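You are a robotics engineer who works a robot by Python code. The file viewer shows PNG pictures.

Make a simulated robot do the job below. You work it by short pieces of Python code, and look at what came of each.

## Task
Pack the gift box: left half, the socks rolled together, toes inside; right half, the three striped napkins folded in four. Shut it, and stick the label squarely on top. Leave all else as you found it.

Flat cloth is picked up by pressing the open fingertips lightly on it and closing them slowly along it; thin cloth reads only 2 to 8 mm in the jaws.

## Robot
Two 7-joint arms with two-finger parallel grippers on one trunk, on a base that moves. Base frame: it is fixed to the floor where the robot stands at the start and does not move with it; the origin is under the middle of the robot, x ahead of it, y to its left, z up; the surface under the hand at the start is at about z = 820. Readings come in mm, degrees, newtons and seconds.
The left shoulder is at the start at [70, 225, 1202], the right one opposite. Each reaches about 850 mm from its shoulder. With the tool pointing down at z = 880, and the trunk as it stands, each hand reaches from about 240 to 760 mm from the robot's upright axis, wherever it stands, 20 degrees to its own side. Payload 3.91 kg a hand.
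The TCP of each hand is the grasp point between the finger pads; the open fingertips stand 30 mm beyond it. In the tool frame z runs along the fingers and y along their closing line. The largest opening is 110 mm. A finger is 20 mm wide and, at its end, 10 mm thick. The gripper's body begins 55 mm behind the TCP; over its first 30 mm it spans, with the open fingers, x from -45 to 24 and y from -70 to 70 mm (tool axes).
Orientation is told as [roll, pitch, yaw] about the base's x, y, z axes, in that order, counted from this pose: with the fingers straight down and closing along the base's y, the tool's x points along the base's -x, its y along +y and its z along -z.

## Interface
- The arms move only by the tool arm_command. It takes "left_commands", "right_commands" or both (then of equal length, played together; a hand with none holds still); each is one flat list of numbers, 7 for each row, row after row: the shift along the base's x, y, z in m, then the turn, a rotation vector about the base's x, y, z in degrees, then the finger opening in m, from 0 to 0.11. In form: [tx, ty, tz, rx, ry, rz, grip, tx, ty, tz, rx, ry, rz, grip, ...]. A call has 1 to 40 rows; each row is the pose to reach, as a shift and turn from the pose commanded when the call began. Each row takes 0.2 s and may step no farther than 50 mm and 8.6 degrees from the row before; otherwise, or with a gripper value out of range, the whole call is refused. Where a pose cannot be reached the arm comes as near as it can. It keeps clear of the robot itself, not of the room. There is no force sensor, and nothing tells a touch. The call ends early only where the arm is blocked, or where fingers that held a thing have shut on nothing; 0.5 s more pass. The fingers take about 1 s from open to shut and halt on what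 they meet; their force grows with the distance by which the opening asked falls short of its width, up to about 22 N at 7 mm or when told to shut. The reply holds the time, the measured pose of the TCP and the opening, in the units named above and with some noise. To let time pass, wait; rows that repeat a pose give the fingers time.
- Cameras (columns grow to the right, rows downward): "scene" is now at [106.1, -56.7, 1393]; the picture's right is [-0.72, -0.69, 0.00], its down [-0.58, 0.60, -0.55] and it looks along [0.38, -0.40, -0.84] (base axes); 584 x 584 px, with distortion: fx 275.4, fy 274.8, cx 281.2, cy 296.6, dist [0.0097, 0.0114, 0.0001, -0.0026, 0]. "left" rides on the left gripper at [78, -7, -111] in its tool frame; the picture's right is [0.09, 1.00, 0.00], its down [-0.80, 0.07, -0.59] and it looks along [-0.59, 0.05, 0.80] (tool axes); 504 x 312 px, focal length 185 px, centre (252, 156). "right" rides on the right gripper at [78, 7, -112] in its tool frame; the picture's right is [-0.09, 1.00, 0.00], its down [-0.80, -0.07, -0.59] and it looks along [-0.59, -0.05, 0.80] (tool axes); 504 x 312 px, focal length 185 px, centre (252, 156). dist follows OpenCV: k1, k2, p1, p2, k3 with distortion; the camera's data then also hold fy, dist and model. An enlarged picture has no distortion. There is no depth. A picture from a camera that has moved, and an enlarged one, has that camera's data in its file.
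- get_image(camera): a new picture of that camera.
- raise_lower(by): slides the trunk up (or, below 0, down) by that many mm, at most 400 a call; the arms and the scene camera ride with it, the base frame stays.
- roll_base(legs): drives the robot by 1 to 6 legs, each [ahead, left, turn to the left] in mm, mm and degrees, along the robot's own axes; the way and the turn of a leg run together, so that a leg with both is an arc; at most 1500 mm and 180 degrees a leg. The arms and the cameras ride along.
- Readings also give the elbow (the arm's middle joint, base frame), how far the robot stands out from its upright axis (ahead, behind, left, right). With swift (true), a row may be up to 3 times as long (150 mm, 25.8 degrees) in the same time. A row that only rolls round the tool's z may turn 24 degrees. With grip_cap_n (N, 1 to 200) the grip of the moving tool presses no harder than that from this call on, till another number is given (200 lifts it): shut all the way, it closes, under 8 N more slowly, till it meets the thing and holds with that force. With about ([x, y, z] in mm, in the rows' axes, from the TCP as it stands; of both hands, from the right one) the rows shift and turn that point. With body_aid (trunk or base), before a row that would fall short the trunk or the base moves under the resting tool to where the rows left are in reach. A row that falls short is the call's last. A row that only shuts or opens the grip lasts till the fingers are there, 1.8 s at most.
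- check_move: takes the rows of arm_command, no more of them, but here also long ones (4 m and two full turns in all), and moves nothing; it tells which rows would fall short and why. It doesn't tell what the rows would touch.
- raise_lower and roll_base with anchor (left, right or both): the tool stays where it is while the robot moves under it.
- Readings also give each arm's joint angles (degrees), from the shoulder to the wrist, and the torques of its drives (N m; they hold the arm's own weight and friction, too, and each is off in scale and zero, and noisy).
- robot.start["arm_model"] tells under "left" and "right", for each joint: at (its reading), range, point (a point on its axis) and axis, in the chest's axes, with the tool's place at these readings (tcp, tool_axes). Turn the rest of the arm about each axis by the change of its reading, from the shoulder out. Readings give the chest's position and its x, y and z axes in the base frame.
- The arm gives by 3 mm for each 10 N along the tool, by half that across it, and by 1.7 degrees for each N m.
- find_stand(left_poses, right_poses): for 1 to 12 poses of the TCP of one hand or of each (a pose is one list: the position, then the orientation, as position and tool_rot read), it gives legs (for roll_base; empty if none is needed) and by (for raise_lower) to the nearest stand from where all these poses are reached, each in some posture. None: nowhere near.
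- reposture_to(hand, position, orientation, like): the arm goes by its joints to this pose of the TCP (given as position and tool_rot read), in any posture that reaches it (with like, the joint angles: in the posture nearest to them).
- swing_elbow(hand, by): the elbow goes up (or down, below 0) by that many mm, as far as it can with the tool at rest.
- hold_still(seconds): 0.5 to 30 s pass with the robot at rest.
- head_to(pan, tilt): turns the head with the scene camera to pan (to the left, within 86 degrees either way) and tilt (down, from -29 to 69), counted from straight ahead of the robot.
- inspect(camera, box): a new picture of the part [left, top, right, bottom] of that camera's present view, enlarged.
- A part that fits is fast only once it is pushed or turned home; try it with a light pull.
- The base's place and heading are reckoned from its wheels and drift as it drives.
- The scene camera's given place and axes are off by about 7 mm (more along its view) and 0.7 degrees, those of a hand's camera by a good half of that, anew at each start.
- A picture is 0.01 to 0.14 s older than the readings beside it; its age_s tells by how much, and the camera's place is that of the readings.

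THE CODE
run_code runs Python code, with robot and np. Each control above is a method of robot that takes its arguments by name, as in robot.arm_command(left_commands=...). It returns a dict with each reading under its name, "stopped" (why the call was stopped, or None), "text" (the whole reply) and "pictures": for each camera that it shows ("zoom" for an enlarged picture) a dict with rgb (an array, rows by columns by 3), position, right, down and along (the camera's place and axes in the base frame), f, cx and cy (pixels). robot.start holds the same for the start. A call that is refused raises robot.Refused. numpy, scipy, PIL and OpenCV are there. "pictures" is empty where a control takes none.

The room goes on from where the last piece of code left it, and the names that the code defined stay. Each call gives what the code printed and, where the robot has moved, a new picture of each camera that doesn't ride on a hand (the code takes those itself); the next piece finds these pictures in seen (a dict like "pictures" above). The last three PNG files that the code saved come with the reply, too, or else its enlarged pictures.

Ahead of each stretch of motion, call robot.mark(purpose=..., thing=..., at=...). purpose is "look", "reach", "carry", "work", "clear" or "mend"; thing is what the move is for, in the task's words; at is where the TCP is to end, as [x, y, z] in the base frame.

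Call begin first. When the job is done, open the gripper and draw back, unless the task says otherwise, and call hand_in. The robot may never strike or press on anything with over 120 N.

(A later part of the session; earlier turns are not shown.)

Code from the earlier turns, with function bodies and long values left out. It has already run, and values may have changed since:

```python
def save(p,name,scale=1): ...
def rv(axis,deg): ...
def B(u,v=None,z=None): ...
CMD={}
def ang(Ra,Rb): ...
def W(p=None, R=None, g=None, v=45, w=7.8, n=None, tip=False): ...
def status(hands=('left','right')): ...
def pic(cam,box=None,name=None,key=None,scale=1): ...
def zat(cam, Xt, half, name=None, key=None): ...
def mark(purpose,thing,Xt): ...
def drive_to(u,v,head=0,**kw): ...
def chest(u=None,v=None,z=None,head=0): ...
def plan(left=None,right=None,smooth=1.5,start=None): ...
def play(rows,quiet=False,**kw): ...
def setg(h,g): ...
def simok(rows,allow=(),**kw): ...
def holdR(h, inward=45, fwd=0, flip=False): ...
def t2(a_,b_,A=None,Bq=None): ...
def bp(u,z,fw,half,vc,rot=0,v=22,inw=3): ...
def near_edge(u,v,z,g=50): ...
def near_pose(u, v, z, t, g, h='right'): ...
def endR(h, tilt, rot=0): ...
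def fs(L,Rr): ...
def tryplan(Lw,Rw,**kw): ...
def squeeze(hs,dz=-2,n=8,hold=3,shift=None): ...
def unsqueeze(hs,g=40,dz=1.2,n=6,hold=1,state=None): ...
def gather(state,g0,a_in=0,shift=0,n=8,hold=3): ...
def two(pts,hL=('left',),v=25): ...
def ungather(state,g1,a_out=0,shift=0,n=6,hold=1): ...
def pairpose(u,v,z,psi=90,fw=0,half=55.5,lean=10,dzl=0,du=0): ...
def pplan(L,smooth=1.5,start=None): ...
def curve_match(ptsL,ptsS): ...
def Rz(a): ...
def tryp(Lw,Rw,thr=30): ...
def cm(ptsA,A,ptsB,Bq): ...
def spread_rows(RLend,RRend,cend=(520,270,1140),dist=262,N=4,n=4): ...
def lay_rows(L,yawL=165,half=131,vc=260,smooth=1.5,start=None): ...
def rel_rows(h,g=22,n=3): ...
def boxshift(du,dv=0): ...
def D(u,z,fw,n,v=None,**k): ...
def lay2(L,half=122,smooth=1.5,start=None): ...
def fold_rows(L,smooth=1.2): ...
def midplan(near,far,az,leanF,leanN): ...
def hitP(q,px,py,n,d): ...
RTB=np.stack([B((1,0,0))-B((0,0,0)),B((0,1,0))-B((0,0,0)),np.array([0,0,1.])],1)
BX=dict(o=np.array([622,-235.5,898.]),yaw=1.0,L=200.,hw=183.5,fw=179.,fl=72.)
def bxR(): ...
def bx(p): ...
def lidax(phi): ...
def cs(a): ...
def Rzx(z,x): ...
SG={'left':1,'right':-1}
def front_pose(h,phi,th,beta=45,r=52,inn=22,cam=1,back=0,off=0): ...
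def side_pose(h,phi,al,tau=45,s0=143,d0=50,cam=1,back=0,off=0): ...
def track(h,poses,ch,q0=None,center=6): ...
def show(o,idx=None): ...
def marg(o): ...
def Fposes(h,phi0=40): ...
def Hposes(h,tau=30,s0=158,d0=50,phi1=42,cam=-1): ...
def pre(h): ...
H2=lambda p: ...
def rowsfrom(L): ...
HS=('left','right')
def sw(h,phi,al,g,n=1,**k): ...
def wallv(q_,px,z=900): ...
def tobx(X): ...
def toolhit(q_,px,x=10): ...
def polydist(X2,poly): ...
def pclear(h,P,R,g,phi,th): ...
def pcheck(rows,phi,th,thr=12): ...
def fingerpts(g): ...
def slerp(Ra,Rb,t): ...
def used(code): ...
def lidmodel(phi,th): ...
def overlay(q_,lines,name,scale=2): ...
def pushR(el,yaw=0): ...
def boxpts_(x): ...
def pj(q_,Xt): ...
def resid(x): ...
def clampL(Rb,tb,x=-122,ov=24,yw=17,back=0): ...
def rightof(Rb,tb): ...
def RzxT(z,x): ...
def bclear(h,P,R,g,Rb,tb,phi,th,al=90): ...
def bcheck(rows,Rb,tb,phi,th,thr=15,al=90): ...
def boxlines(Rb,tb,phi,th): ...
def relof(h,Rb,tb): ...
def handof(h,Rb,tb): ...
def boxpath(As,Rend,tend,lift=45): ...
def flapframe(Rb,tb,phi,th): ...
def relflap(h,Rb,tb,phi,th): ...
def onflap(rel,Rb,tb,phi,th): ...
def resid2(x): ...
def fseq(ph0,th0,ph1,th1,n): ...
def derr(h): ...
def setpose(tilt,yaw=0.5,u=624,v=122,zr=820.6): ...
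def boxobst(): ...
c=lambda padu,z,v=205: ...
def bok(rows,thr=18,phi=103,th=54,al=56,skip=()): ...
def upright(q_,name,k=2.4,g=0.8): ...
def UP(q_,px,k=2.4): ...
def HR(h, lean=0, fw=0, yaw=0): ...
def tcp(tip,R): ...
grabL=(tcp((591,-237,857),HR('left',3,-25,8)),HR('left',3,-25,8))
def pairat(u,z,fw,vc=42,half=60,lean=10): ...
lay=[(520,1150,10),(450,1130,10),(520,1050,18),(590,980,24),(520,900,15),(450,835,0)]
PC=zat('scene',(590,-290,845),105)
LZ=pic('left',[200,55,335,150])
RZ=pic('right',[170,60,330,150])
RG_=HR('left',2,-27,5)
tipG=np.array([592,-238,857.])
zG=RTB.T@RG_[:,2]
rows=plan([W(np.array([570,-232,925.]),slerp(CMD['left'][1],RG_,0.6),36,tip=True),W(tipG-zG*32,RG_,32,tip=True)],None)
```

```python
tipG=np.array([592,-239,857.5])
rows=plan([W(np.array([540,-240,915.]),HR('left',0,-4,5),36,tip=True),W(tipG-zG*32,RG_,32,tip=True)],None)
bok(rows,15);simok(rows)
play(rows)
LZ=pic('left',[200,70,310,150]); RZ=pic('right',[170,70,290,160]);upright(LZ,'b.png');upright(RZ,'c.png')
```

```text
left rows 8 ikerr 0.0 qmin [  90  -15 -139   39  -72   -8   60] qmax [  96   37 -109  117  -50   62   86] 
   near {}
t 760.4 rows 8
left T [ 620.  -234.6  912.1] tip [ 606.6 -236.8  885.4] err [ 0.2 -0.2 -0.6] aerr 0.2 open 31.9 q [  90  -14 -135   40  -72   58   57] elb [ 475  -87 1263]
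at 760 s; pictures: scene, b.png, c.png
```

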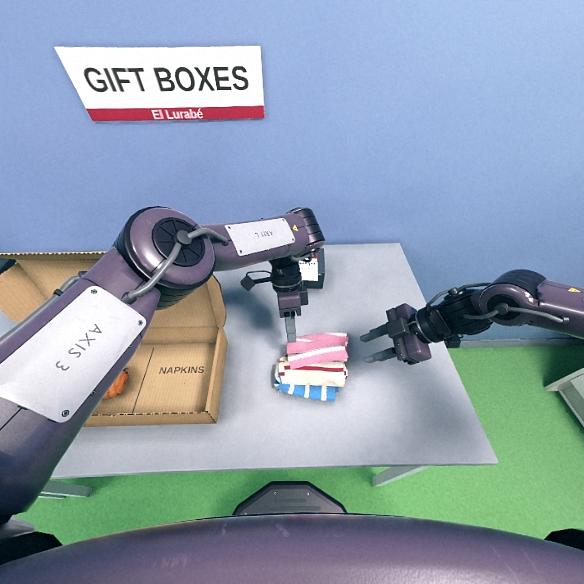

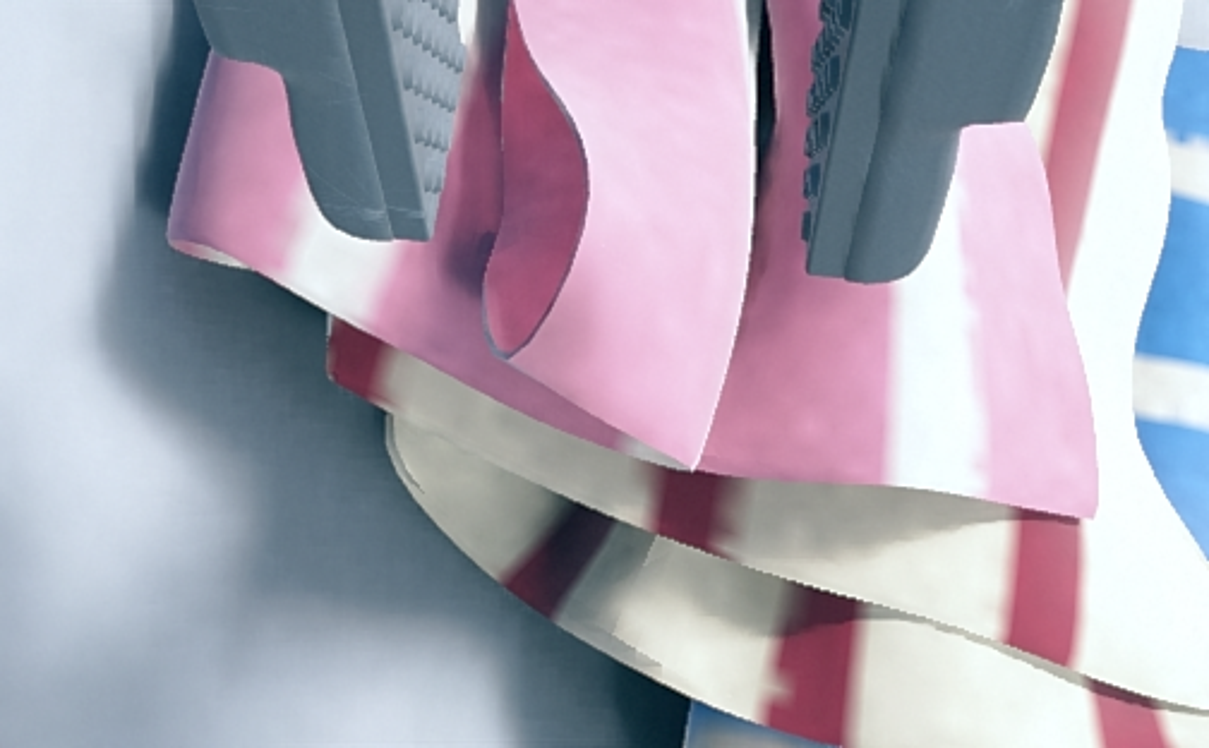

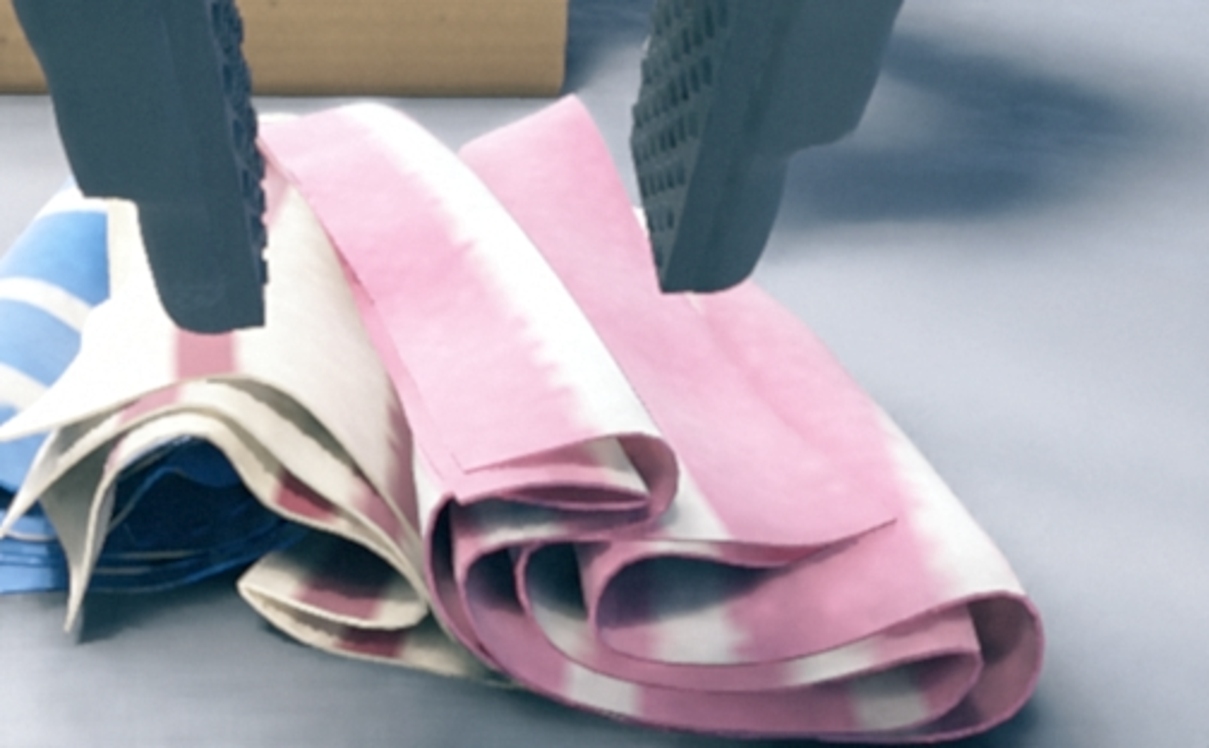

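```python
mark('reach','pink napkin: corner of its top end',tcp(tipG,RG_))
far=np.array([np.cos(np.radians(27)),0.08,-np.sin(np.radians(27))])
rows=plan([W(tipG-zG*18+far*3,RG_,32,tip=True,n=1),W(tipG+far*2.5,RG_,32,tip=True,n=2)],None,smooth=0.5)
play(rows)
LZ=pic('left',[200,85,310,165]);upright(LZ,'a.png')
rows=plan([W(tipG+far*0.5,RG_,20,tip=True,n=1),W(tipG-far*1,RG_,10,tip=True,n=1),W(tipG-far*1,RG_,0,tip=True,n=1)],None,smooth=0)
play(rows,grip_cap_n=22);setg('left',0)
LZ=pic('left',[200,85,310,165]); RZ=pic('right',[170,70,290,160]);upright(LZ,'b.png');upright(RZ,'c.png')
```

```text
t 762.1 rows 4
left T [ 607.9 -236.1  883.3] tip [ 594.5 -238.2  856.6] err [0.2 0.5 0.2] aerr 0.3 open 31.9 q [  88  -12 -134   43  -68   54   61] elb [ 476  -81 1252]
t 767.9 rows 3
left T [ 604.7 -237.   885.1] tip [ 591.2 -239.3  858.4] err [ 0.1 -0.2  0.4] aerr 0.3 open 2.5 q [  88  -11 -133   45  -68   53   62] elb [ 477  -75 1254]
at 768 s; pictures: scene, a.png, b.png, c.png
```

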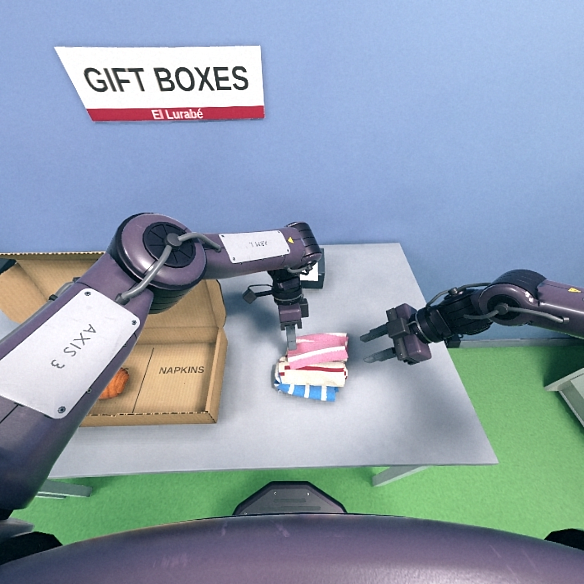

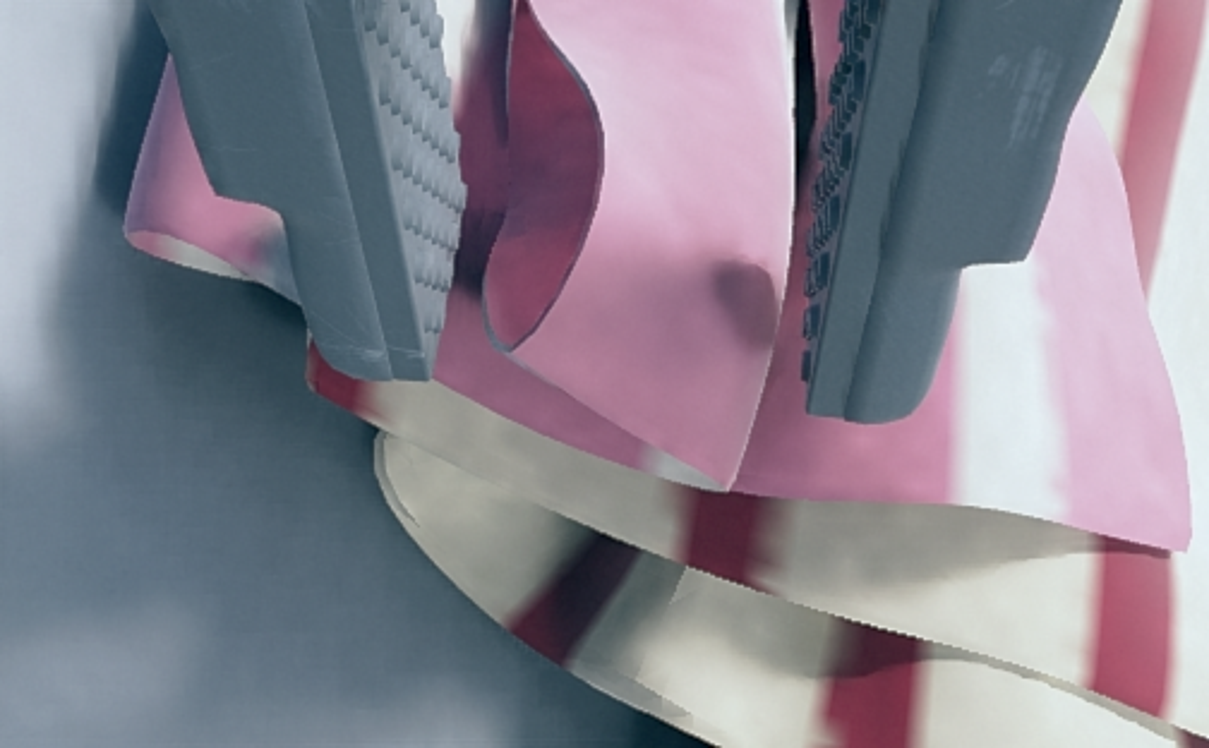

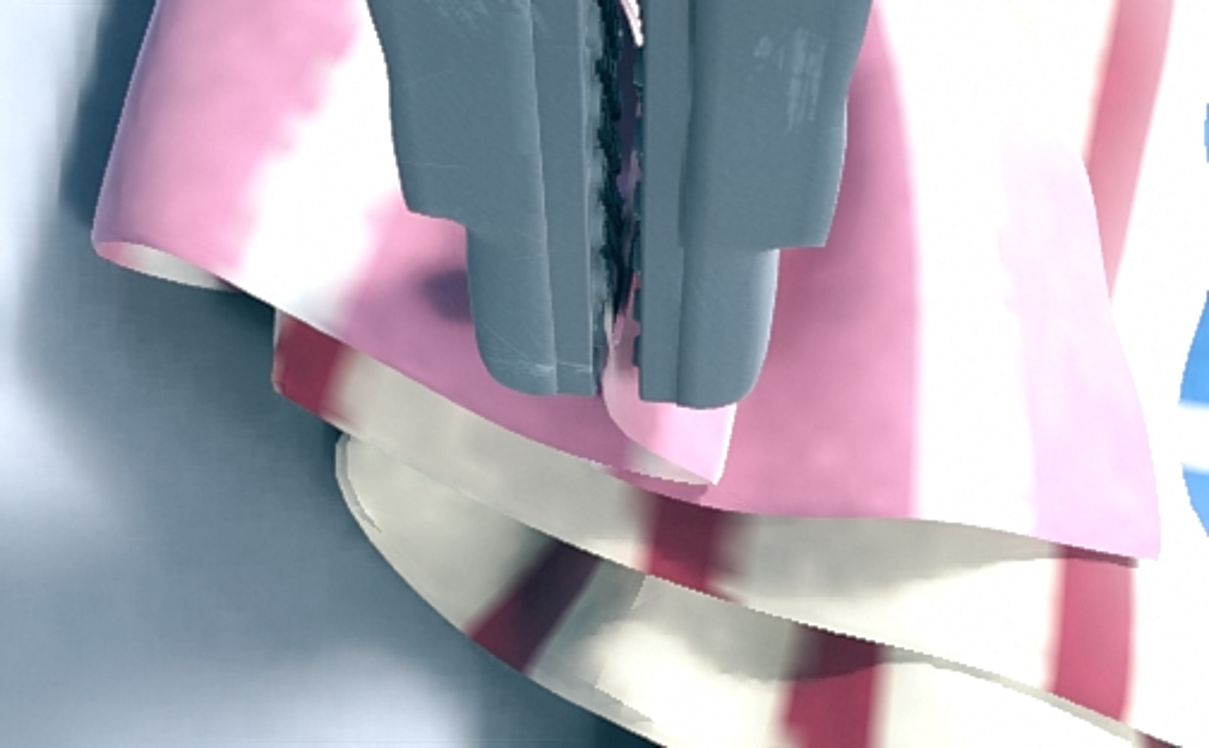

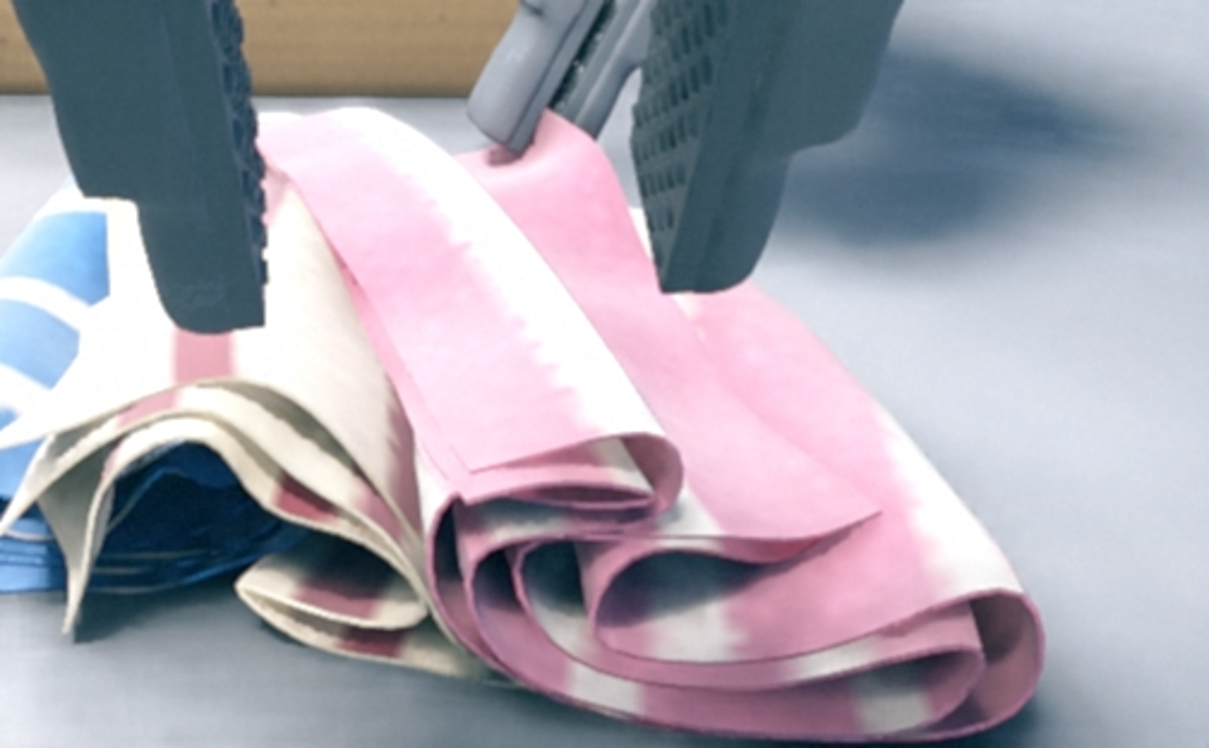

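```python
mark('mend','pink napkin: raise its end',(590,-245,925))
rows=plan([W(np.array([590,-243,880.]),HR('left',2,-20,5),0,tip=True,n=3),W(np.array([580,-248,900.]),HR('left',3,-10,5),0,tip=True,n=3)],None)
bok(rows,15);simok(rows);play(rows)
RZ=pic('right',[170,70,310,175]);upright(RZ,'c.png')
PC=zat('scene',(590,-300,860),105); save(PC,'a.png',2)
```

```text
left rows 8 ikerr 0.0 qmin [  88  -11 -133   44  -69   21   62] qmax [  95    5 -115   77  -66   52   78] 
   near {}
t 770.6 rows 8
left T [ 584.6 -245.7  929.3] tip [ 579.5 -247.7  899.8] err [-0.4  0.3 -0.2] aerr 0.2 open 2.5 q [  96    5 -116   78  -65   21   79] elb [ 485    5 1300]
at 771 s; pictures: scene, c.png, a.png
```

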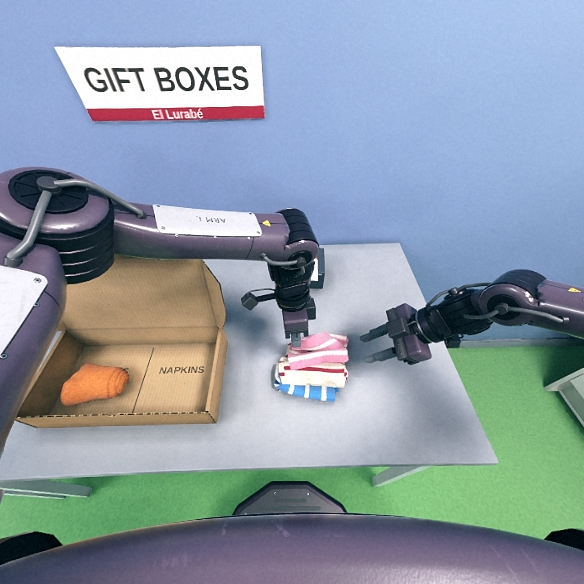

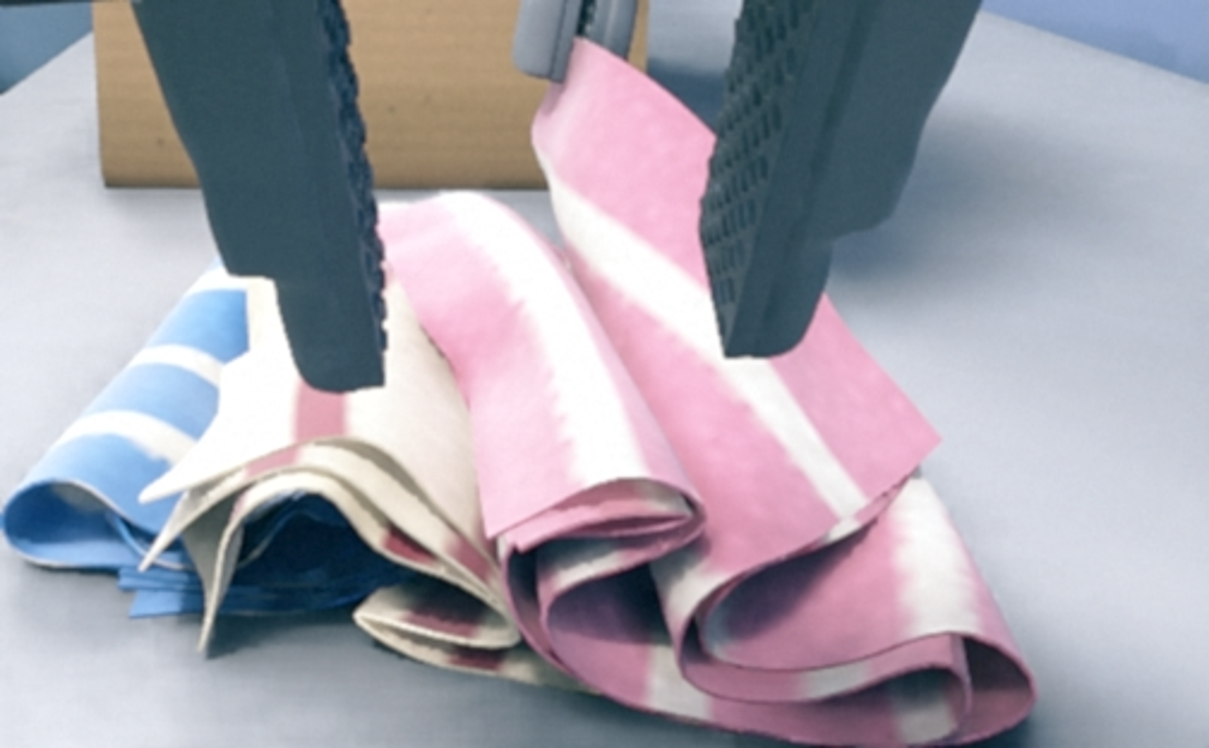

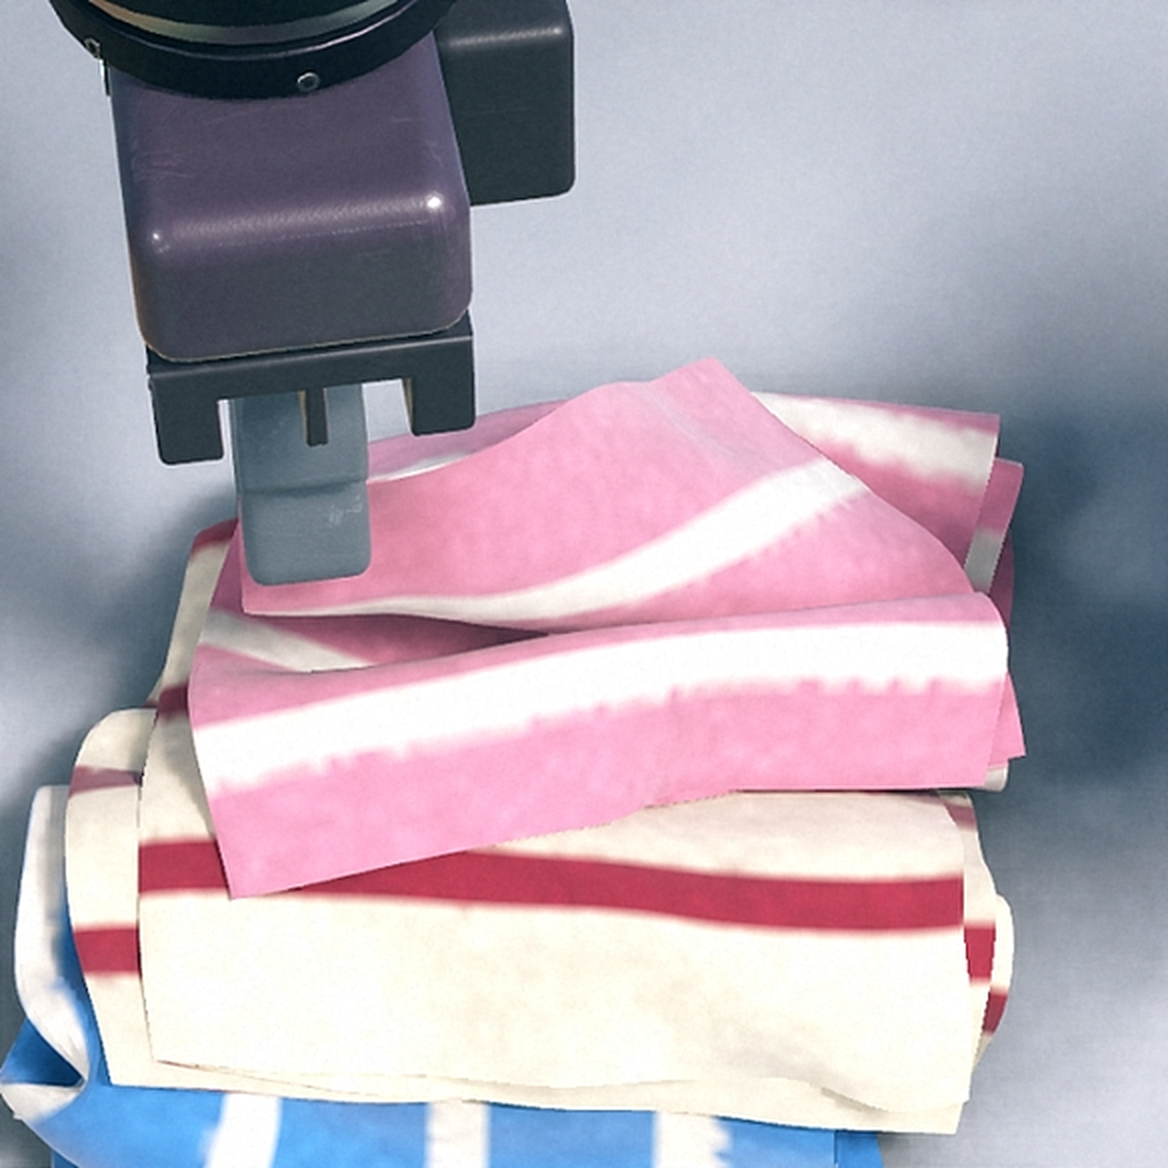

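```python
print('corner',t2(UP(RZ,(941,440)),H2((713,358)),RZ,PC))
print('stripe at side edge',t2(UP(RZ,(855,510)),H2((850,475)),RZ,PC))
print('far loop R',t2(UP(RZ,(1030,680)),H2((998,415)),RZ,PC))
print('end edge'); cm([UP(RZ,p) for p in[(900,390),(860,335),(825,295),(712,133),(650,78)]],RZ,[H2(p) for p in[(713,358),(650,380),(610,383),(540,420),(470,455),(370,483)]],PC)
print('side edge'); cm([UP(RZ,p) for p in[(900,475),(820,540),(740,575)]],RZ,[H2(p) for p in[(713,358),(760,405),(820,455),(880,503),(940,540),(975,590)]],PC)
RZ2=pic('right',[180,75,250,125]);upright(RZ2,'b.png')
LA=pic('left',None,'a.png',scale=2)
```

```text
corner (array([ 645.9, -330.3,  846.8]), [0.4, 0.4])
stripe at side edge (array([ 621.2, -353.7,  845.2]), [0.1, 0.1])
far loop R (array([ 639.5, -385.9,  834.8]), [0.8, 0.8])
end edge
(128.29166666666663, 148.79166666666666) (array([ 639.6, -322.5,  853.4]), [0.0, 0.0])
(144.95833333333331, 171.70833333333331) (array([ 632.3, -317.4,  862.8]), [0.0, 0.0])
(159.54166666666663, 188.375) (array([ 628. , -307.3,  867.4]), [0.0, 0.0])
(206.625, 255.875) (array([ 605. , -296.5,  898.5]), [0.0, 0.0])
(232.45833333333331, 278.7916666666667) (array([ 593.6, -285. ,  907.5]), [0.0, 0.0])
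side edge
(128.29166666666663, 113.375) (array([ 633.5, -341.5,  845.2]), [0.0, 0.0])
(161.625, 86.29166666666666) (array([ 612.1, -362.9,  844.9]), [0.0, 0.0])
(194.95833333333331, 71.70833333333331) (array([ 596.4, -373.6,  845.4]), [0.3, 0.3])
at 771 s; pictures: b.png, a.png
```

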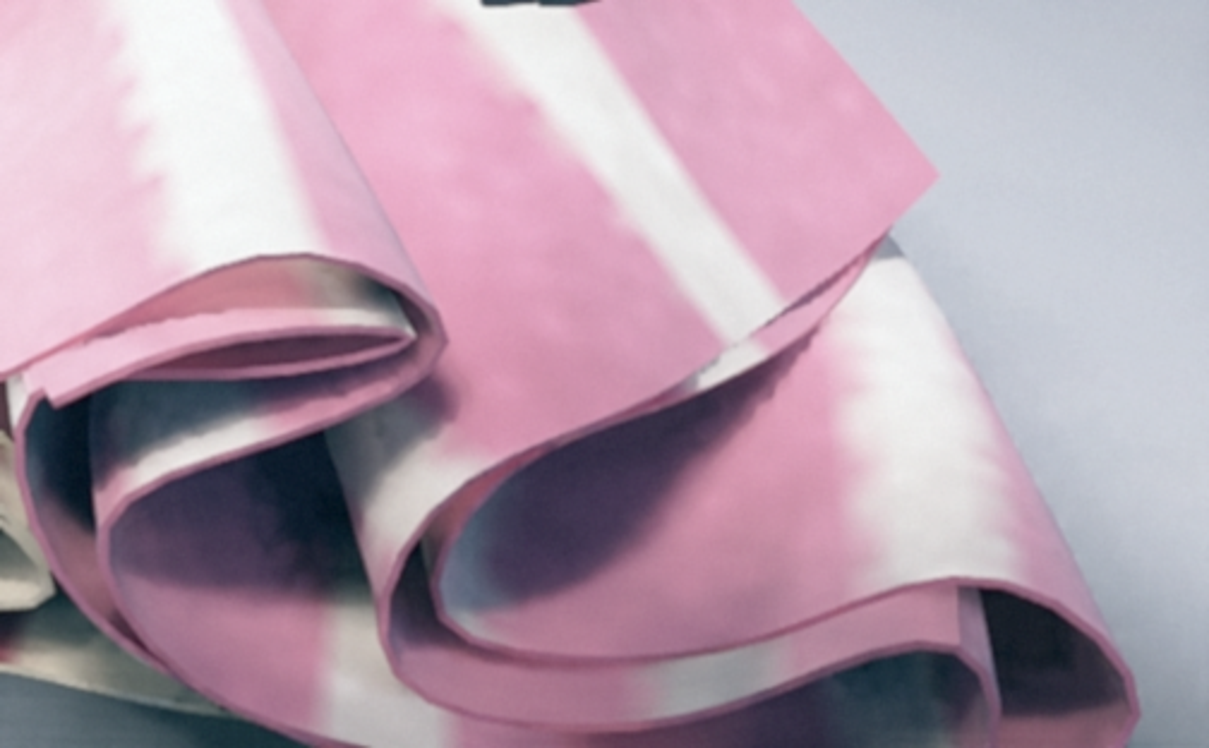

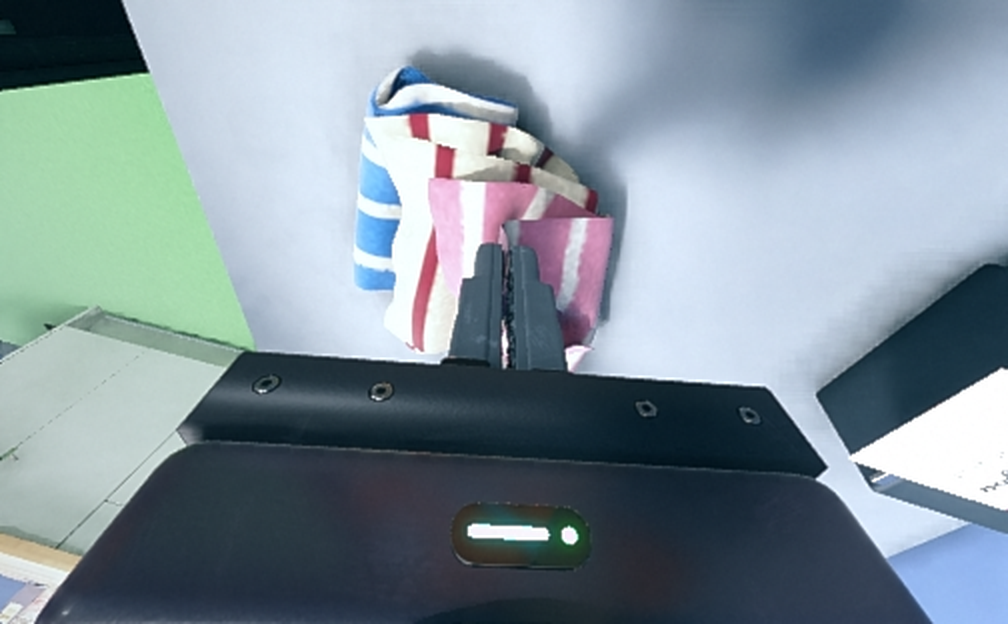

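```python
rows=plan([W(np.array([575,-255,1015.]),HR('left',8,0,0),0,tip=True,v=18)],[W(np.array([580,-425,935.]),HR('right',55,0),44,tip=True)])
bok(rows,15);simok(rows);play(rows)
RZ=pic('right',[140,20,370,185]);upright(RZ,'c.png')
PC=zat('scene',(590,-300,920),135); save(PC,'a.png',2)
LA=pic('left',None,'b.png',scale=2)
```

```text
left rows 8 ikerr 0.0 qmin [  97    5 -115   78  -66   19   79] qmax [ 111   13 -110   96  -65   21   84] 
   near {}
right rows 8 ikerr 0.0 qmin [  72   69 -107   95  -41   21   33] qmax [ 81  70 -96 106 -38  41  37] 
   near {}
t 772.7 rows 8
left T [ 574.5 -250.1 1044.5] tip [ 574.5 -254.2 1014.8] err [-0.5  0.7 -0.2] aerr 0.2 open 2.5 q [ 108   14 -107   97  -68   17   83] elb [ 466   52 1366]
right T [ 579.9 -450.1  951.7] tip [ 579.9 -425.5  934.4] err [-0.1 -0.5 -0.5] aerr 0.2 open 44.0 q [  81   70 -108   96  -36   42   36] elb [ 311 -731 1253]
at 773 s; pictures: scene, c.png, a.png, b.png
```

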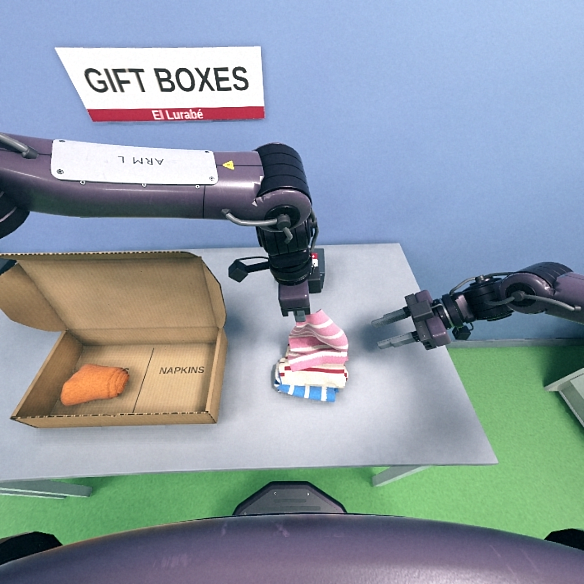

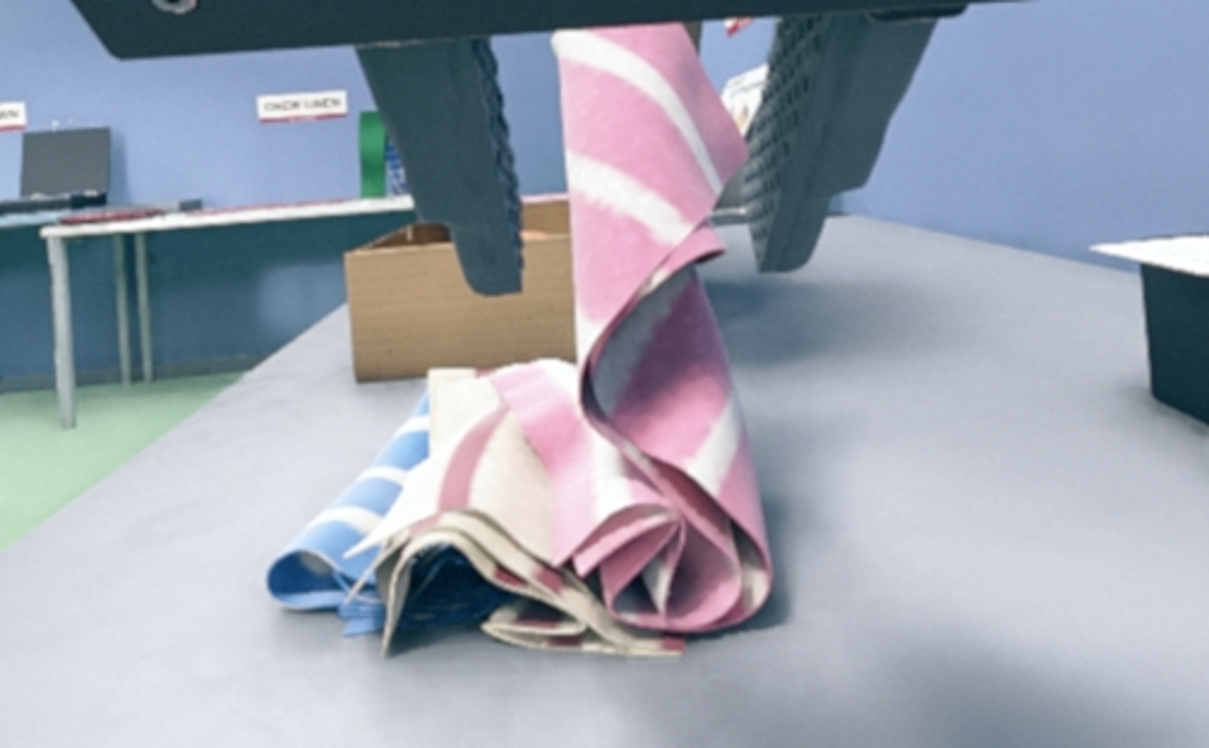

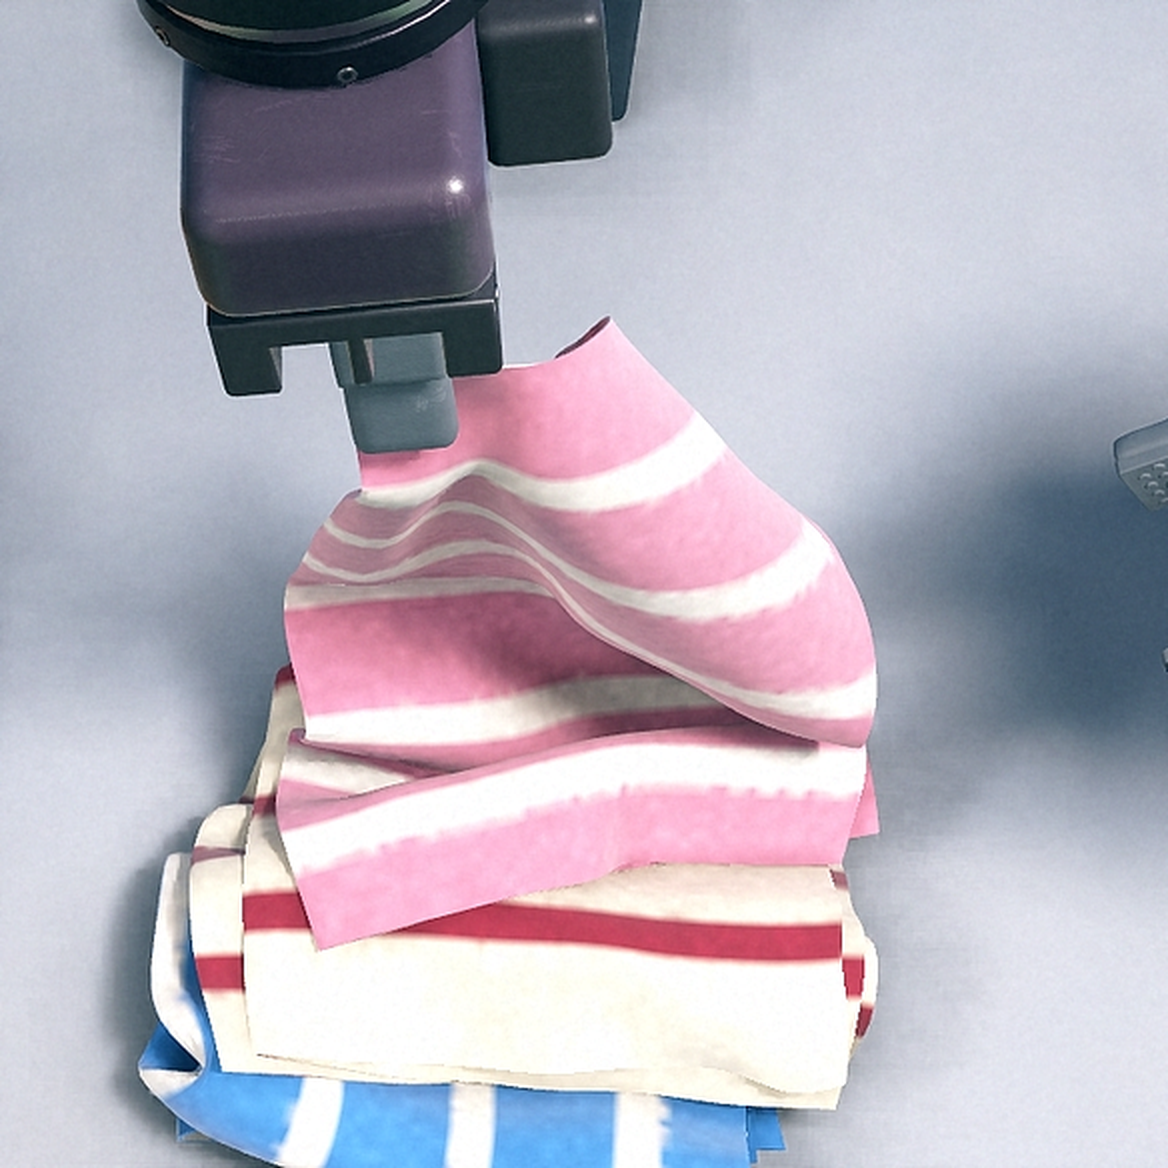

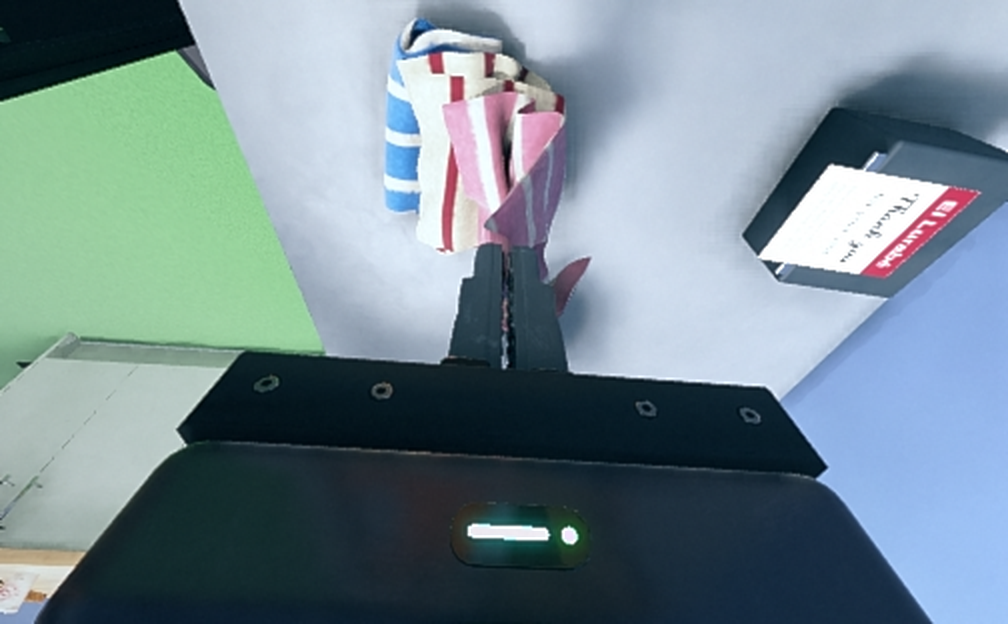

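```python
LZ=pic('left',[230,100,330,175]);upright(LZ,'b.png')
RZ=pic('right',[180,110,290,185]);upright(RZ,'c.png')
PC=pic('scene',[295,295,355,355]); save(PC,'a.png',2)
```

```text
at 773 s; pictures: b.png, c.png, a.png
```

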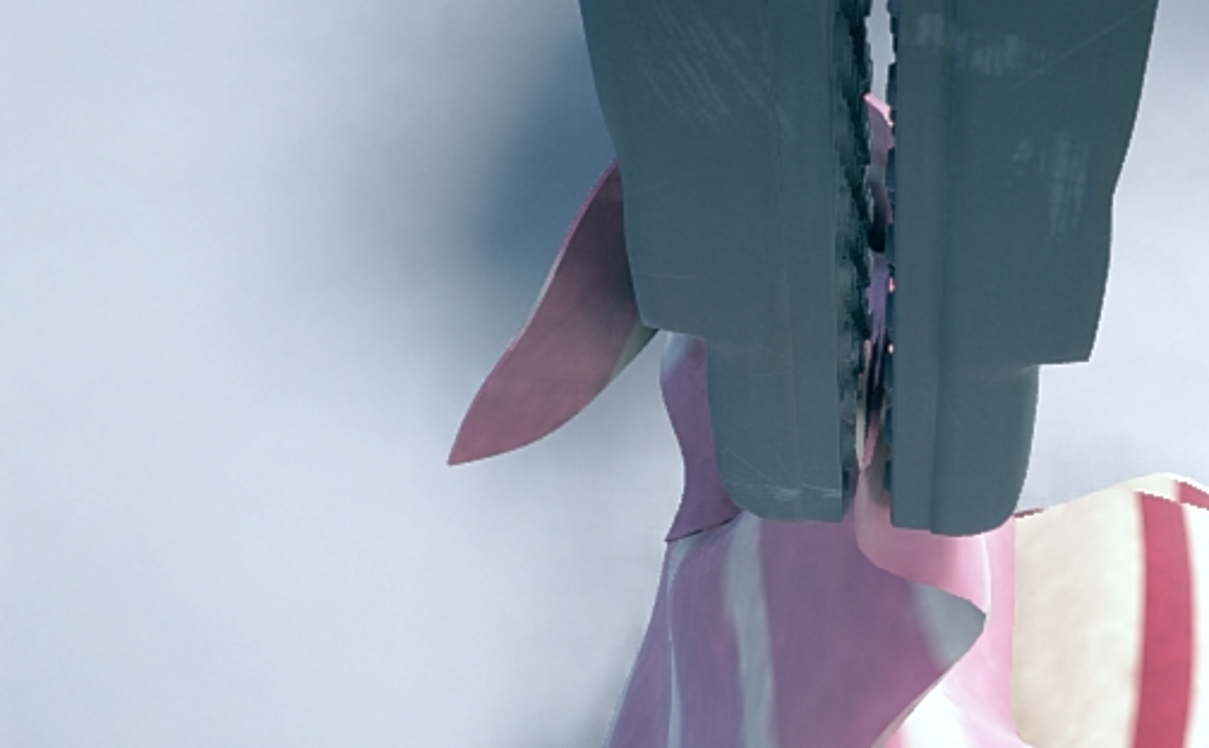

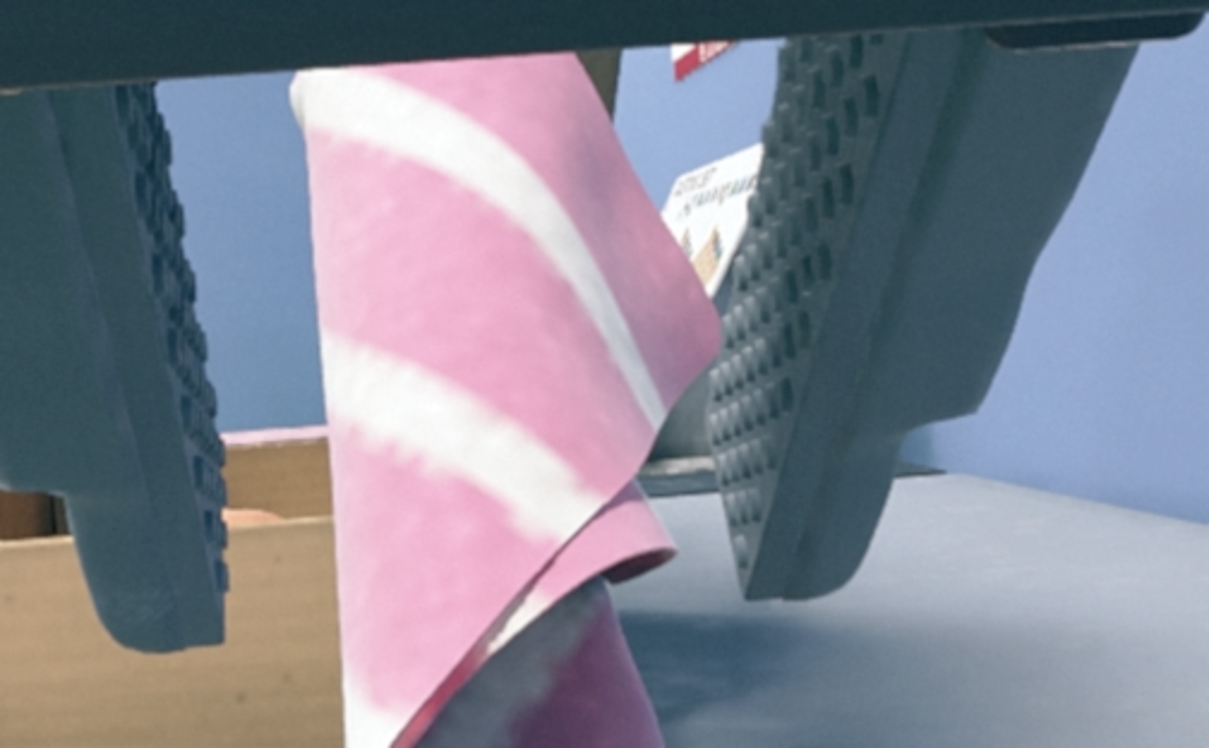

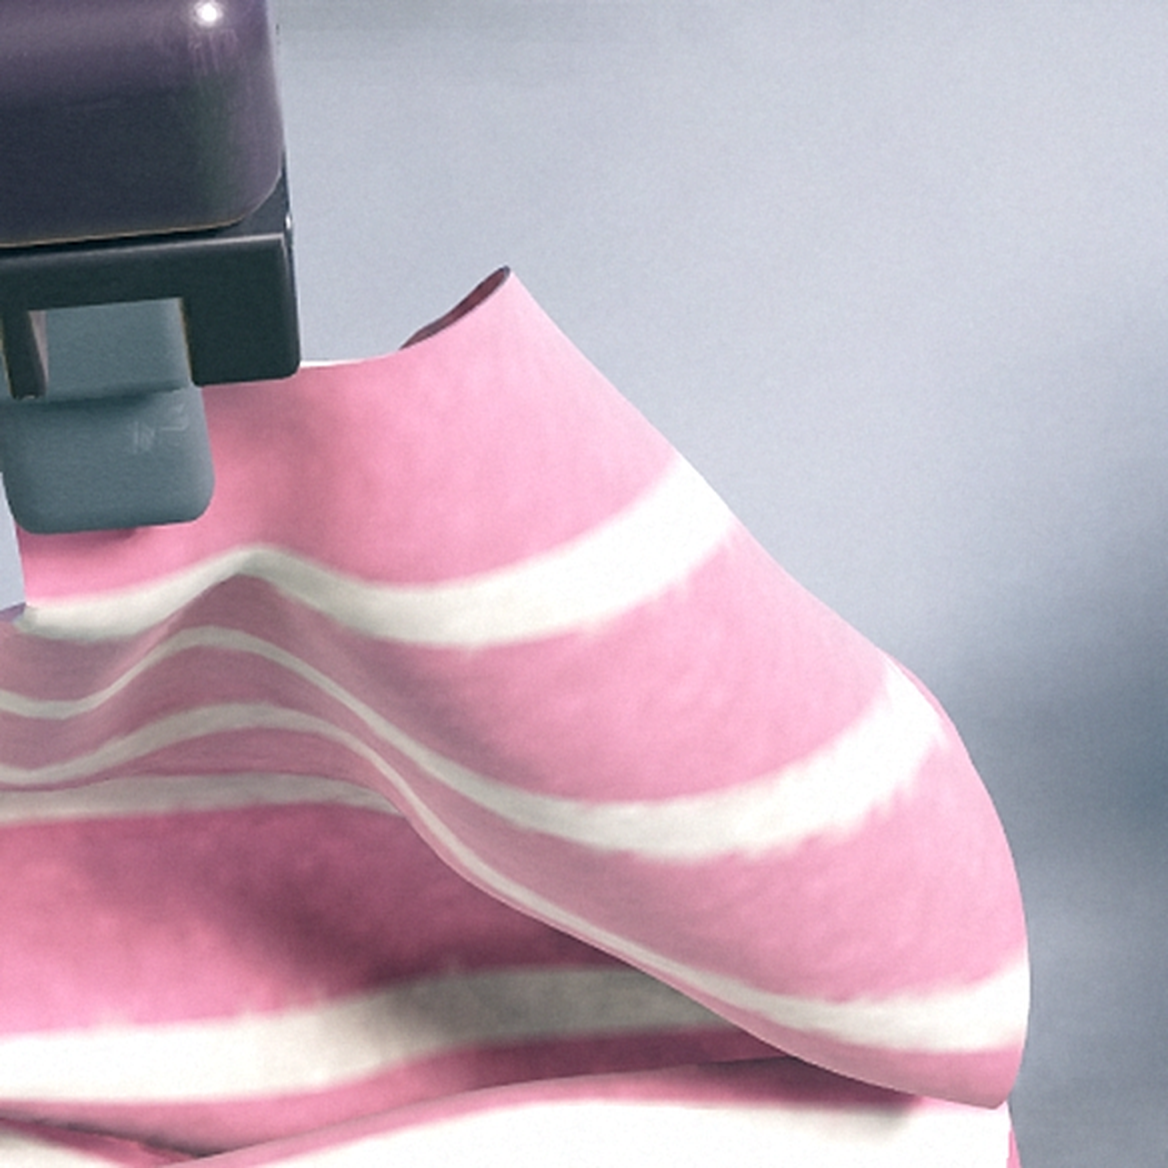

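```python
RZ=pic('right',[180,70,300,175]);upright(RZ,'c.png')
PC=zat('scene',(590,-320,920),100); save(PC,'a.png',2)
```

```text
at 773 s; pictures: c.png, a.png
```

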